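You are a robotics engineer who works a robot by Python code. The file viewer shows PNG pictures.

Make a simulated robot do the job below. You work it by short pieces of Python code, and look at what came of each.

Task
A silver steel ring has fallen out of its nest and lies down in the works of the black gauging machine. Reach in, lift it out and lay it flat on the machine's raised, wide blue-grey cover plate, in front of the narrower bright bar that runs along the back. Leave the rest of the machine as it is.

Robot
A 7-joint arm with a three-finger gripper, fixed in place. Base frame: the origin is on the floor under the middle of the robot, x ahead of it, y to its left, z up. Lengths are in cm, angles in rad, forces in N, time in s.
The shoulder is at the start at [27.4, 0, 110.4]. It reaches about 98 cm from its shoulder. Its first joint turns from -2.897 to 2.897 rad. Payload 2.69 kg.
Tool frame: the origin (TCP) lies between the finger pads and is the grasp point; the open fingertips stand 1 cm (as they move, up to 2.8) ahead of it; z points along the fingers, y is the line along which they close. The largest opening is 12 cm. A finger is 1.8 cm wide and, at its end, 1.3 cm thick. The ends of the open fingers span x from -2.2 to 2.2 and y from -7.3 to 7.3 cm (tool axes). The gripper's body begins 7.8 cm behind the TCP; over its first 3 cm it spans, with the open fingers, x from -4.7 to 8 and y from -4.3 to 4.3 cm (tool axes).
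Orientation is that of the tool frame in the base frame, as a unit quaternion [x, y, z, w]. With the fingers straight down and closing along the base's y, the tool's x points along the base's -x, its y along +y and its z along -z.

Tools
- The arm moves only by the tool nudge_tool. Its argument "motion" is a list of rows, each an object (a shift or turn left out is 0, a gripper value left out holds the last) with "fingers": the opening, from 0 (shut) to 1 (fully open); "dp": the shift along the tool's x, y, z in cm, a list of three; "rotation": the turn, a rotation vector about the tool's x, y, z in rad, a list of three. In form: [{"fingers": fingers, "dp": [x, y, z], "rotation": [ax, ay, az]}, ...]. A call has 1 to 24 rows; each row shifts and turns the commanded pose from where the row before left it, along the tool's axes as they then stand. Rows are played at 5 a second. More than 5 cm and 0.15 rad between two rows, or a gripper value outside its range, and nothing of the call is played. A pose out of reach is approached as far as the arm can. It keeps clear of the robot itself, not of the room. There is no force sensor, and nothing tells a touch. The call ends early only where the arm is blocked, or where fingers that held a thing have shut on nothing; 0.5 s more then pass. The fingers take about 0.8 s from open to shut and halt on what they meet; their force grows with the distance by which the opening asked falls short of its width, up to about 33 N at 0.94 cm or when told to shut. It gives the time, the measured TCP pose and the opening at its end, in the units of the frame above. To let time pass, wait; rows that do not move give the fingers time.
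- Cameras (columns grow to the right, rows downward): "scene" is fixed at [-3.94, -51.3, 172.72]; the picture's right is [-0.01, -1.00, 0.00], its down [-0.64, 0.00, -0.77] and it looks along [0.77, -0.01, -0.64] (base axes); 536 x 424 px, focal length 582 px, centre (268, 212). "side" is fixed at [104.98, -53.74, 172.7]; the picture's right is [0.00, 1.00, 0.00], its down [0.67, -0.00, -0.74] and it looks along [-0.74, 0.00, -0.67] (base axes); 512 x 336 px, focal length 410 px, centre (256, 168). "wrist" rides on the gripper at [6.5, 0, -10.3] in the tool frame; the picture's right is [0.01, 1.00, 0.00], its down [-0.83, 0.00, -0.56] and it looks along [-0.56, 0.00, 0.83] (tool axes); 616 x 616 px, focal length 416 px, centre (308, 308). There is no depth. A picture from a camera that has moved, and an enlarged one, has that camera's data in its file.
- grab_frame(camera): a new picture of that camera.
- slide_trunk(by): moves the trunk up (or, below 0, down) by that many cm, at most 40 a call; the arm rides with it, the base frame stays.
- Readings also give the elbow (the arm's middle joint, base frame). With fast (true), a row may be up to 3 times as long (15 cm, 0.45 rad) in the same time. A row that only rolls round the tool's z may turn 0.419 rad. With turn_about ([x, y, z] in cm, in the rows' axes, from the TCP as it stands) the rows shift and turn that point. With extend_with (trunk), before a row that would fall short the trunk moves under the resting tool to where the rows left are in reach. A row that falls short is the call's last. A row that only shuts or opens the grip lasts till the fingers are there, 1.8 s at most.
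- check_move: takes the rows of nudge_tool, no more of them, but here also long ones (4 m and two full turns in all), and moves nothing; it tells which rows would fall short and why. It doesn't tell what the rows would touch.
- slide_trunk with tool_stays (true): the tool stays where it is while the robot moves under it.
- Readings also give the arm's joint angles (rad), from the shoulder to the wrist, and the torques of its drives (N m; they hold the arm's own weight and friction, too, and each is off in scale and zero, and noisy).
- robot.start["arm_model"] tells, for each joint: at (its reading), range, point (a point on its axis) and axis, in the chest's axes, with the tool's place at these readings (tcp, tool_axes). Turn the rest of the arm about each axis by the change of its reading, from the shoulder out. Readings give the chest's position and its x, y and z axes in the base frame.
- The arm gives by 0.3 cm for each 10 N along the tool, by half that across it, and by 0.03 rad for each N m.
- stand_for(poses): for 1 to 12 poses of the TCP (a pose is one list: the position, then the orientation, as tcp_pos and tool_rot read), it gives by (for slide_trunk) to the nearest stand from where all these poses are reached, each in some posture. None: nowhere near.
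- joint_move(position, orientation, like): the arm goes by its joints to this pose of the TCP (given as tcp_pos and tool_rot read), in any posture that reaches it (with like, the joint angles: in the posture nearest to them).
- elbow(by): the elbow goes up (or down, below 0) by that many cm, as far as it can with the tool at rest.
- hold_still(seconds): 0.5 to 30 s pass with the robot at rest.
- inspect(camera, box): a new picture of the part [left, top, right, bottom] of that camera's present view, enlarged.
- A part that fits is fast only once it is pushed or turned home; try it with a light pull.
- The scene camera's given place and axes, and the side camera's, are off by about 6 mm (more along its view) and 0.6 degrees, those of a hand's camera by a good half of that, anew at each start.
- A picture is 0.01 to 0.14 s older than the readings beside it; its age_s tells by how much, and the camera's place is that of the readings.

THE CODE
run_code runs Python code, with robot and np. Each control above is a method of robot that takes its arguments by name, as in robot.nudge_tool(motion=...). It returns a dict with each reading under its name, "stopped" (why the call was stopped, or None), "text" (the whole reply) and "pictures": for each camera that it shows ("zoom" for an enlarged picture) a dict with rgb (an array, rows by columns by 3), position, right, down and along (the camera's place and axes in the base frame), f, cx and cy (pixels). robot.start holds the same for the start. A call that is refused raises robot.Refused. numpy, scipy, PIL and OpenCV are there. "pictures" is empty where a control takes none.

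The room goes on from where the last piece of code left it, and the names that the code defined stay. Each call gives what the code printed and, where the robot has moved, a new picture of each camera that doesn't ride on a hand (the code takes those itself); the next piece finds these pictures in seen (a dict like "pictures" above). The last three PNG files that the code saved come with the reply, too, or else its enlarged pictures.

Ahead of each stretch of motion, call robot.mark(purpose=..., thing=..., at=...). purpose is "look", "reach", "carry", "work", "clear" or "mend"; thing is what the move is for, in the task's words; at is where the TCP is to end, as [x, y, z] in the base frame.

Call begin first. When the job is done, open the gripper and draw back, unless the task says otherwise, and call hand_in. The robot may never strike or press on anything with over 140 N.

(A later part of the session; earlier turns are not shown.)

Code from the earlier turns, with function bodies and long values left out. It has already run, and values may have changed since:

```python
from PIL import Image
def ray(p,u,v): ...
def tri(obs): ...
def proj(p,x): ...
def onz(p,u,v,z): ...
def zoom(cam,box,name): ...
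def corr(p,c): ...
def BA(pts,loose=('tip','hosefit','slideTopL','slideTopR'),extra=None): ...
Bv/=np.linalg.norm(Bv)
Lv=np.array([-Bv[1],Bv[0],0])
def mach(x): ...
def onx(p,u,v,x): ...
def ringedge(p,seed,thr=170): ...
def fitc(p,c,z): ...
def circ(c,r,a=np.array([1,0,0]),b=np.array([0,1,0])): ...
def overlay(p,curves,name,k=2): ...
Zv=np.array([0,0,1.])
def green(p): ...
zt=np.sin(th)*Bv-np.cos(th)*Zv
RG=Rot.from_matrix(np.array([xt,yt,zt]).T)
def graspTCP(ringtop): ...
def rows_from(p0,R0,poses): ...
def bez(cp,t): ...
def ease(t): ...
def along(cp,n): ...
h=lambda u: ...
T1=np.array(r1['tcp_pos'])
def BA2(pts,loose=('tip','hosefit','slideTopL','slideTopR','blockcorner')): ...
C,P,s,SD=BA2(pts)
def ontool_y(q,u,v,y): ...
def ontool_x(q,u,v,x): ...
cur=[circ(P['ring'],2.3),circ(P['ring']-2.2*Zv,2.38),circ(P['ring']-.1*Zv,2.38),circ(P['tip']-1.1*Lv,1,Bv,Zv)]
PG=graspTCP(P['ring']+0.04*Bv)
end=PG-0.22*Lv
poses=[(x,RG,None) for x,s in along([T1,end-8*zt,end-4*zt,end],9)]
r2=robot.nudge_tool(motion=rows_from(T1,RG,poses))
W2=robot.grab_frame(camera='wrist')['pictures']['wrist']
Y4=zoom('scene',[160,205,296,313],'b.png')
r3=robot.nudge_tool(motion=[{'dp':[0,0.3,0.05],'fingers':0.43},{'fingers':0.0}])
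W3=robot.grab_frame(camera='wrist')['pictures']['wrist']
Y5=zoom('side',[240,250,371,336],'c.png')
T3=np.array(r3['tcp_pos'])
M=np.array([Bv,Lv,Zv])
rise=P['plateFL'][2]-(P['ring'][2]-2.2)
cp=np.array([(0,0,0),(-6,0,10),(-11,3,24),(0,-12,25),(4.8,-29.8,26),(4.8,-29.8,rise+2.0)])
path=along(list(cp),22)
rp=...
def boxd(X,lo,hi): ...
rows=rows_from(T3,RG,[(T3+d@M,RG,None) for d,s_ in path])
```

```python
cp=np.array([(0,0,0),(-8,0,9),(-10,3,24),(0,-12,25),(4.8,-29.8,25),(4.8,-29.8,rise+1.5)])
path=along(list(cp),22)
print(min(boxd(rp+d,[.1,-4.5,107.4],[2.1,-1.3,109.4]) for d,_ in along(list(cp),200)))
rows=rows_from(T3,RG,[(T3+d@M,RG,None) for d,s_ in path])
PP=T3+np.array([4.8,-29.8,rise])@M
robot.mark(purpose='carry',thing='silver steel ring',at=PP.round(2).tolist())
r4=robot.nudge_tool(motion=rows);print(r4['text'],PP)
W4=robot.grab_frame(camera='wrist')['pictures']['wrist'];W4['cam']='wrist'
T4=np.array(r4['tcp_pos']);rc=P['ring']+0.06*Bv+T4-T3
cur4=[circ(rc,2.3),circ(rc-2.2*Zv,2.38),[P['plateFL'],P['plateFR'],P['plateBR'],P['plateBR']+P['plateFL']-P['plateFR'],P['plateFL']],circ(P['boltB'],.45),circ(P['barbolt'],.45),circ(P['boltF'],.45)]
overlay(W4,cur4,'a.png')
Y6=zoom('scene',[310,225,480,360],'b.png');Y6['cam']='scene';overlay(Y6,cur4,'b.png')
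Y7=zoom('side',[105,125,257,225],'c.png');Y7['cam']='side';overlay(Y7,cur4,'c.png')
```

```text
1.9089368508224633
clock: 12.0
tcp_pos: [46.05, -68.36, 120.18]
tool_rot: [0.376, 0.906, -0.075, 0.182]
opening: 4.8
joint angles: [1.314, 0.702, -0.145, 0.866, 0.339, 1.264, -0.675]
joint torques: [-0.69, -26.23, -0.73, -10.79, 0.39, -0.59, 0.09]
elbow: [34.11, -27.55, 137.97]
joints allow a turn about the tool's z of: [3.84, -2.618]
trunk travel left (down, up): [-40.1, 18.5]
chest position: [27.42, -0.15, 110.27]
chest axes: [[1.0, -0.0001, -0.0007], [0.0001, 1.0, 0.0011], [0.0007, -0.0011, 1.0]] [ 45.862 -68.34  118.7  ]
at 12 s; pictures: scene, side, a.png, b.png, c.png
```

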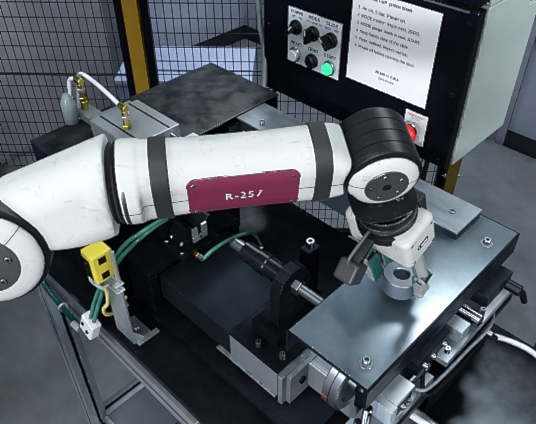

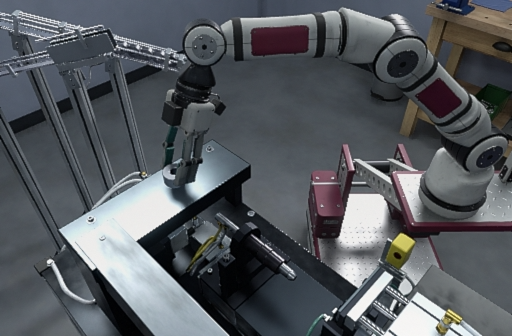

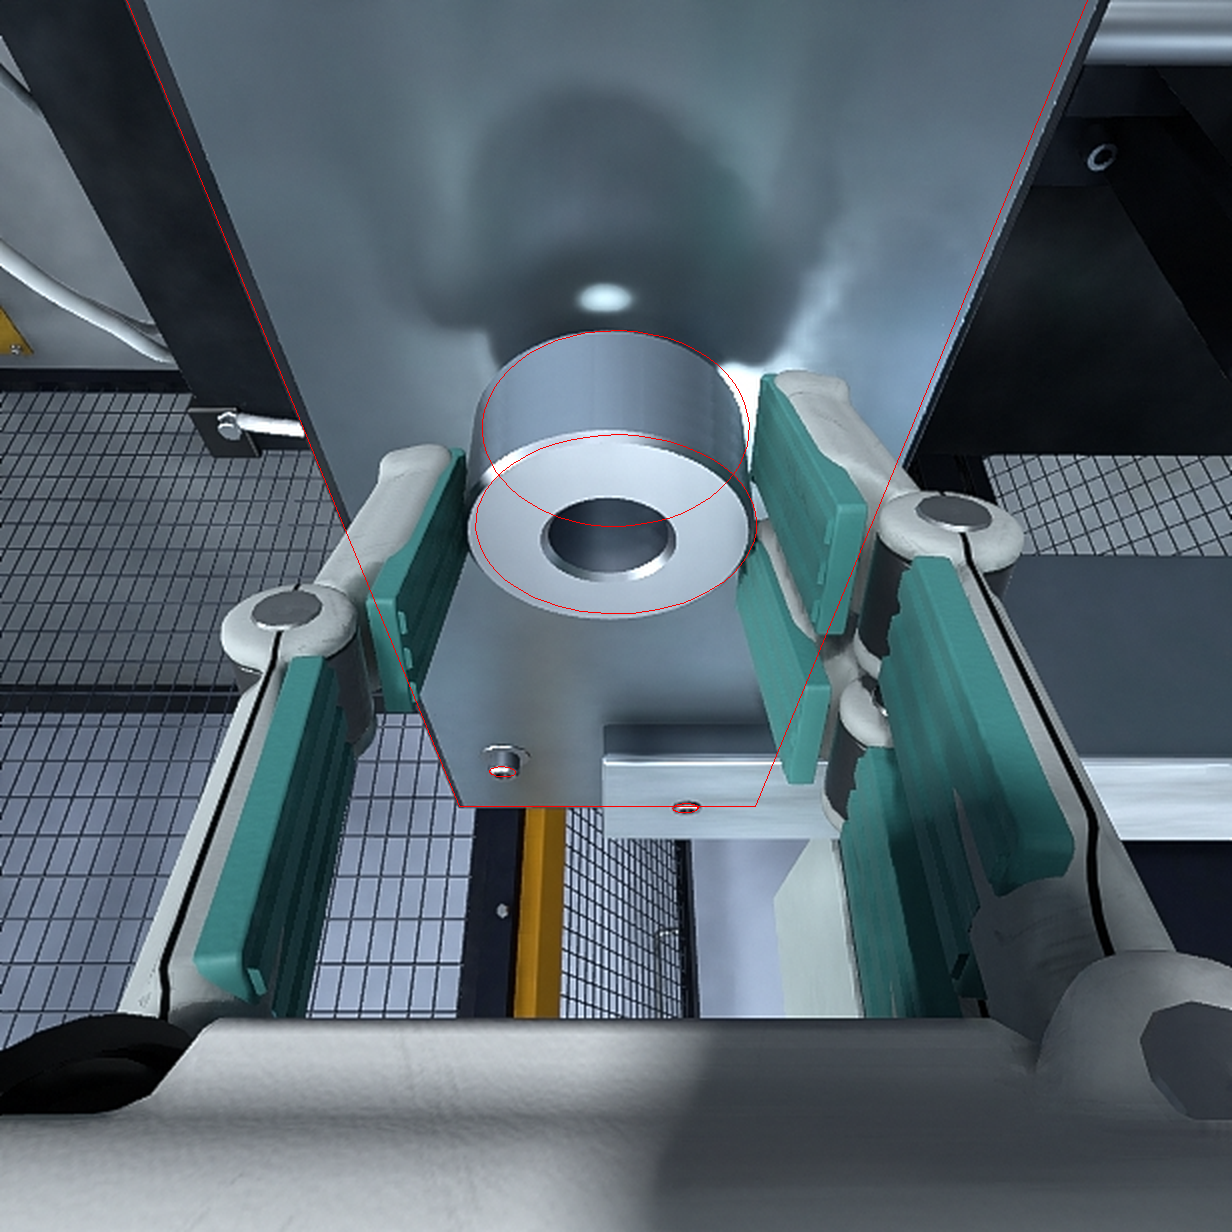

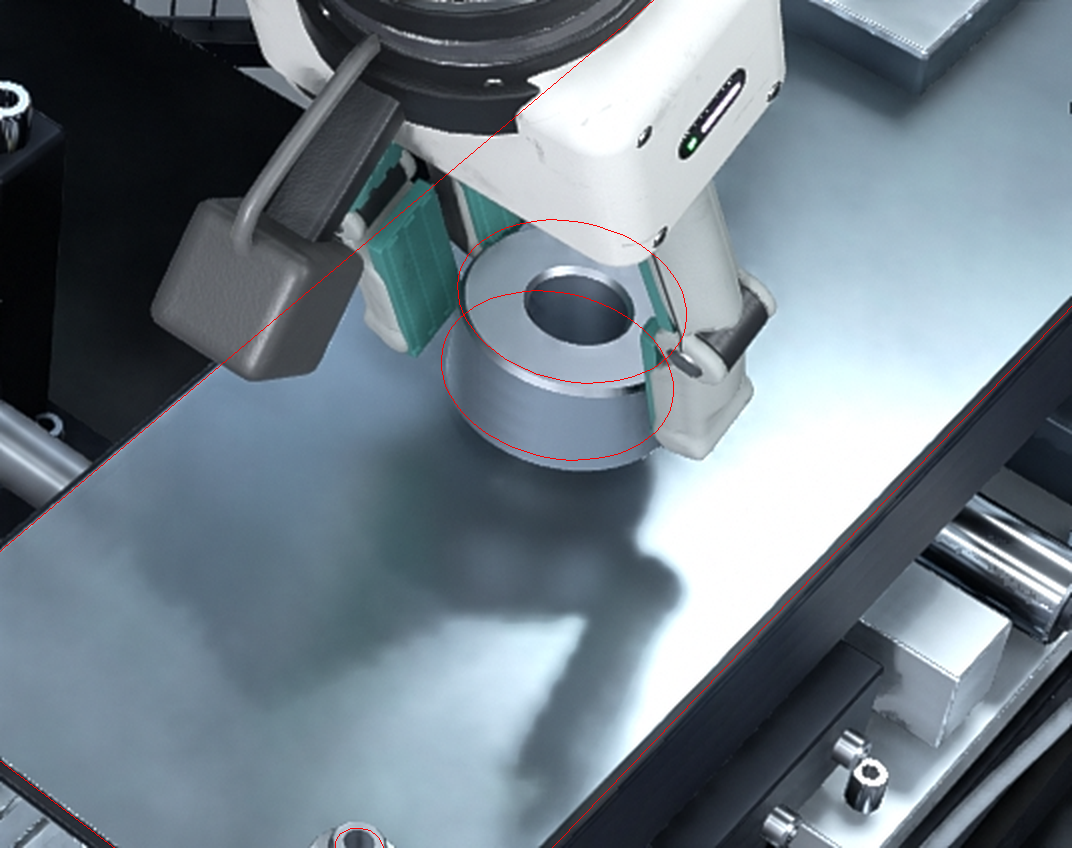

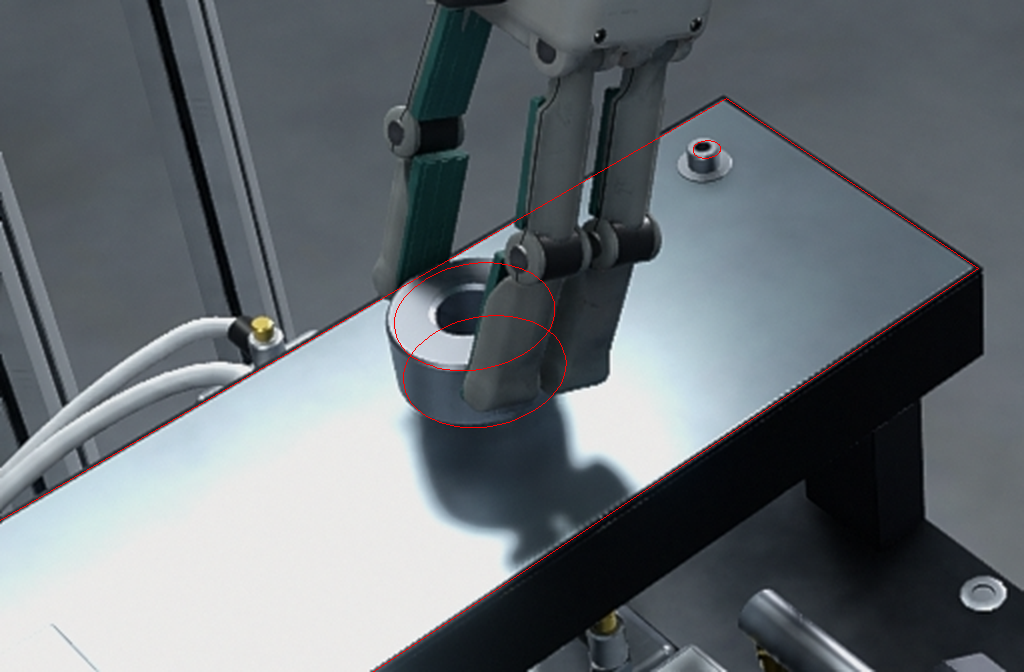

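```python
robot.mark(purpose='carry',thing='silver steel ring',at=(T4-1.55*Zv).round(2).tolist())
r5=robot.nudge_tool(motion=rows_from(T4,RG,[(T4-d*Zv,RG,None) for d in (0.55,1.05,1.38,1.55)]));print(r5['text'])
Y6=zoom('scene',[350,250,450,329],'b.png')
Y7=zoom('side',[135,150,225,209],'c.png')
W5=robot.grab_frame(camera='wrist')['pictures']['wrist'];Image.fromarray(W5['rgb']).save('a.png')
```

```text
clock: 13.0
tcp_pos: [45.97, -68.29, 118.77]
tool_rot: [0.376, 0.905, -0.076, 0.184]
opening: 4.8
joint angles: [1.312, 0.691, -0.143, 0.922, 0.344, 1.215, -0.689]
joint torques: [-0.22, -22.84, -0.21, -7.83, 0.17, 0.07, -0.03]
elbow: [34.01, -27.19, 138.25]
joints allow a turn about the tool's z of: [3.84, -2.618]
trunk travel left (down, up): [-40.1, 18.5]
chest position: [27.4, -0.13, 110.28]
chest axes: [[1.0, 0.0, -0.0006], [0.0, 1.0, 0.001], [0.0006, -0.001, 1.0]]
at 13 s; pictures: scene, side, b.png, c.png, a.png
```

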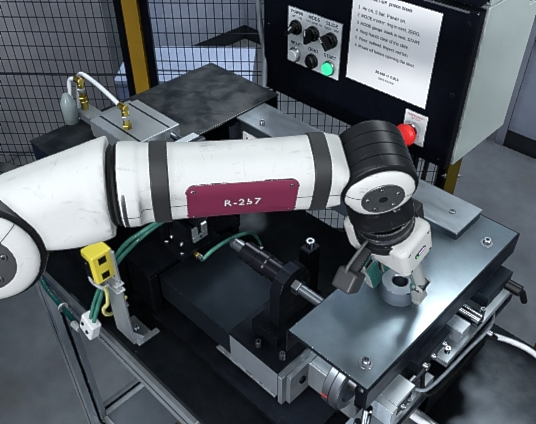

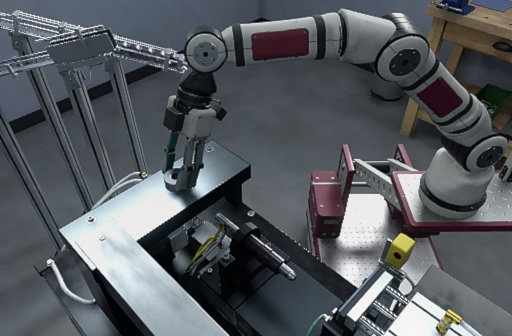

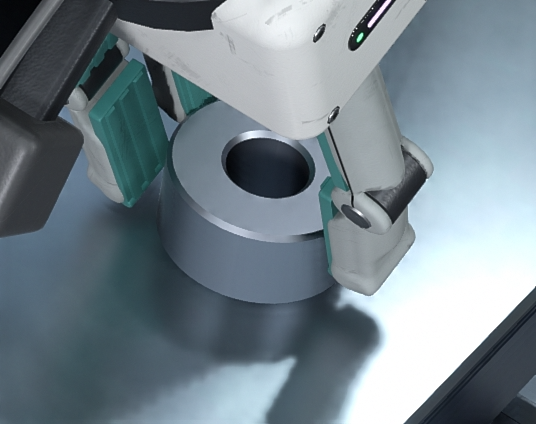

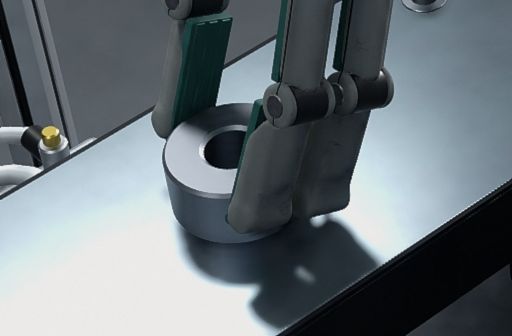

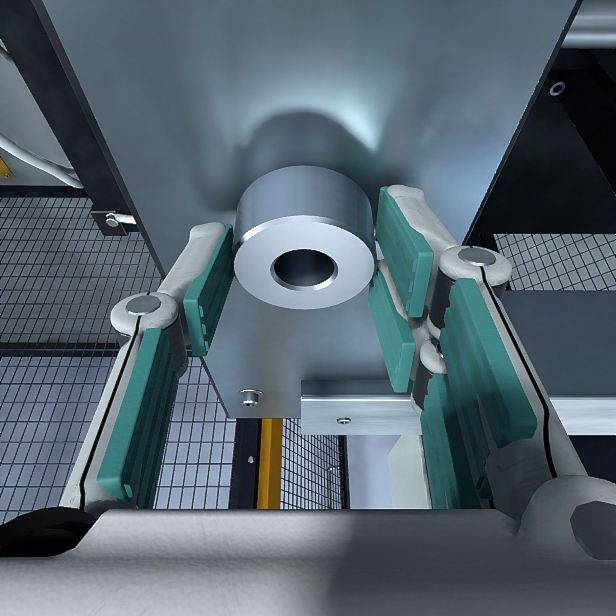

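```python
T5=np.array(r5['tcp_pos'])
robot.mark(purpose='clear',thing='silver steel ring',at=(T5-13*zt).round(2).tolist())
rows=[{'fingers':0.6}]+rows_from(T5,RG,[(T5-13*ease(i/7)*zt,RG,min(1,0.6+0.08*i)) for i in range(1,8)])
r6=robot.nudge_tool(motion=rows);print(r6['text'])
Y6=zoom('scene',[275,195,536,402],'b.png');Y6['cam']='scene'
Y7=zoom('side',[135,150,225,209],'c.png');Y7['cam']='side'
W6=robot.grab_frame(camera='wrist')['pictures']['wrist'];W6['cam']='wrist'
rc=P['ring']+0.06*Bv+T5-T3;rc[2]=P['plateFL'][2]+2.2
overlay(W6,[circ(rc,2.3),circ(rc-2.2*Zv,2.38)],'a.png',k=1);print(rc,mach(rc))
```

```text
clock: 15.4
tcp_pos: [42.29, -64.64, 130.52]
tool_rot: [0.377, 0.905, -0.076, 0.184]
opening: 11.96
joint angles: [1.368, 0.623, -0.15, 0.7, 0.339, 1.508, -0.654]
joint torques: [-0.26, -22.27, -0.24, -8.82, 0.4, -0.35, 0.03]
elbow: [32.1, -25.49, 139.81]
joints allow a turn about the tool's z of: [3.84, -2.443]
trunk travel left (down, up): [-40.1, 18.5]
chest position: [27.41, -0.12, 110.27]
chest axes: [[1.0, 0.0, -0.0006], [0.0, 1.0, 0.0009], [0.0006, -0.0009, 1.0]]
[ 46.626 -68.739 117.148] [  4.901 -29.689 117.148]
at 15 s; pictures: scene, side, b.png, c.png, a.png
```

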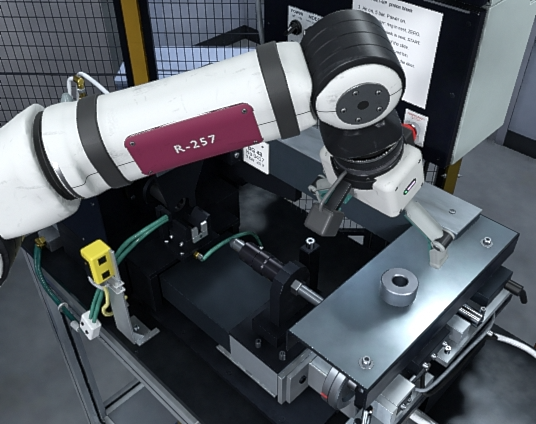

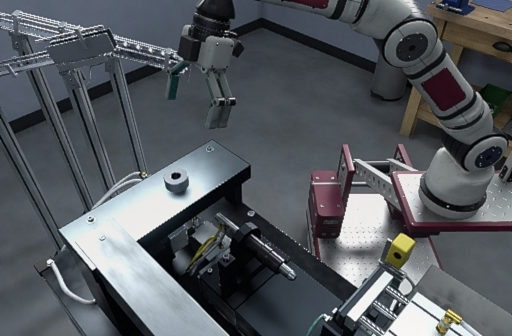

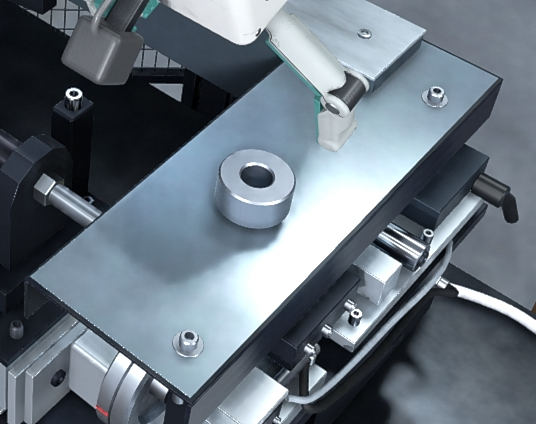

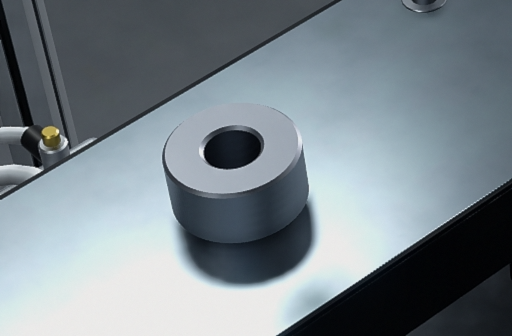

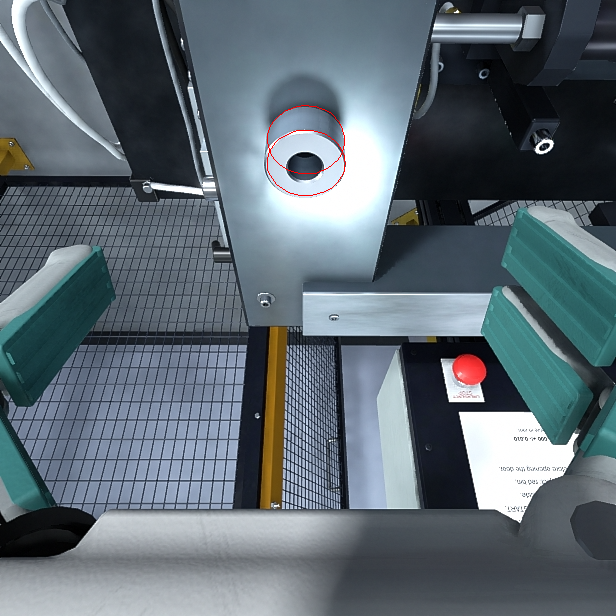

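Request:
hand_in()

```text
Handed in.
```

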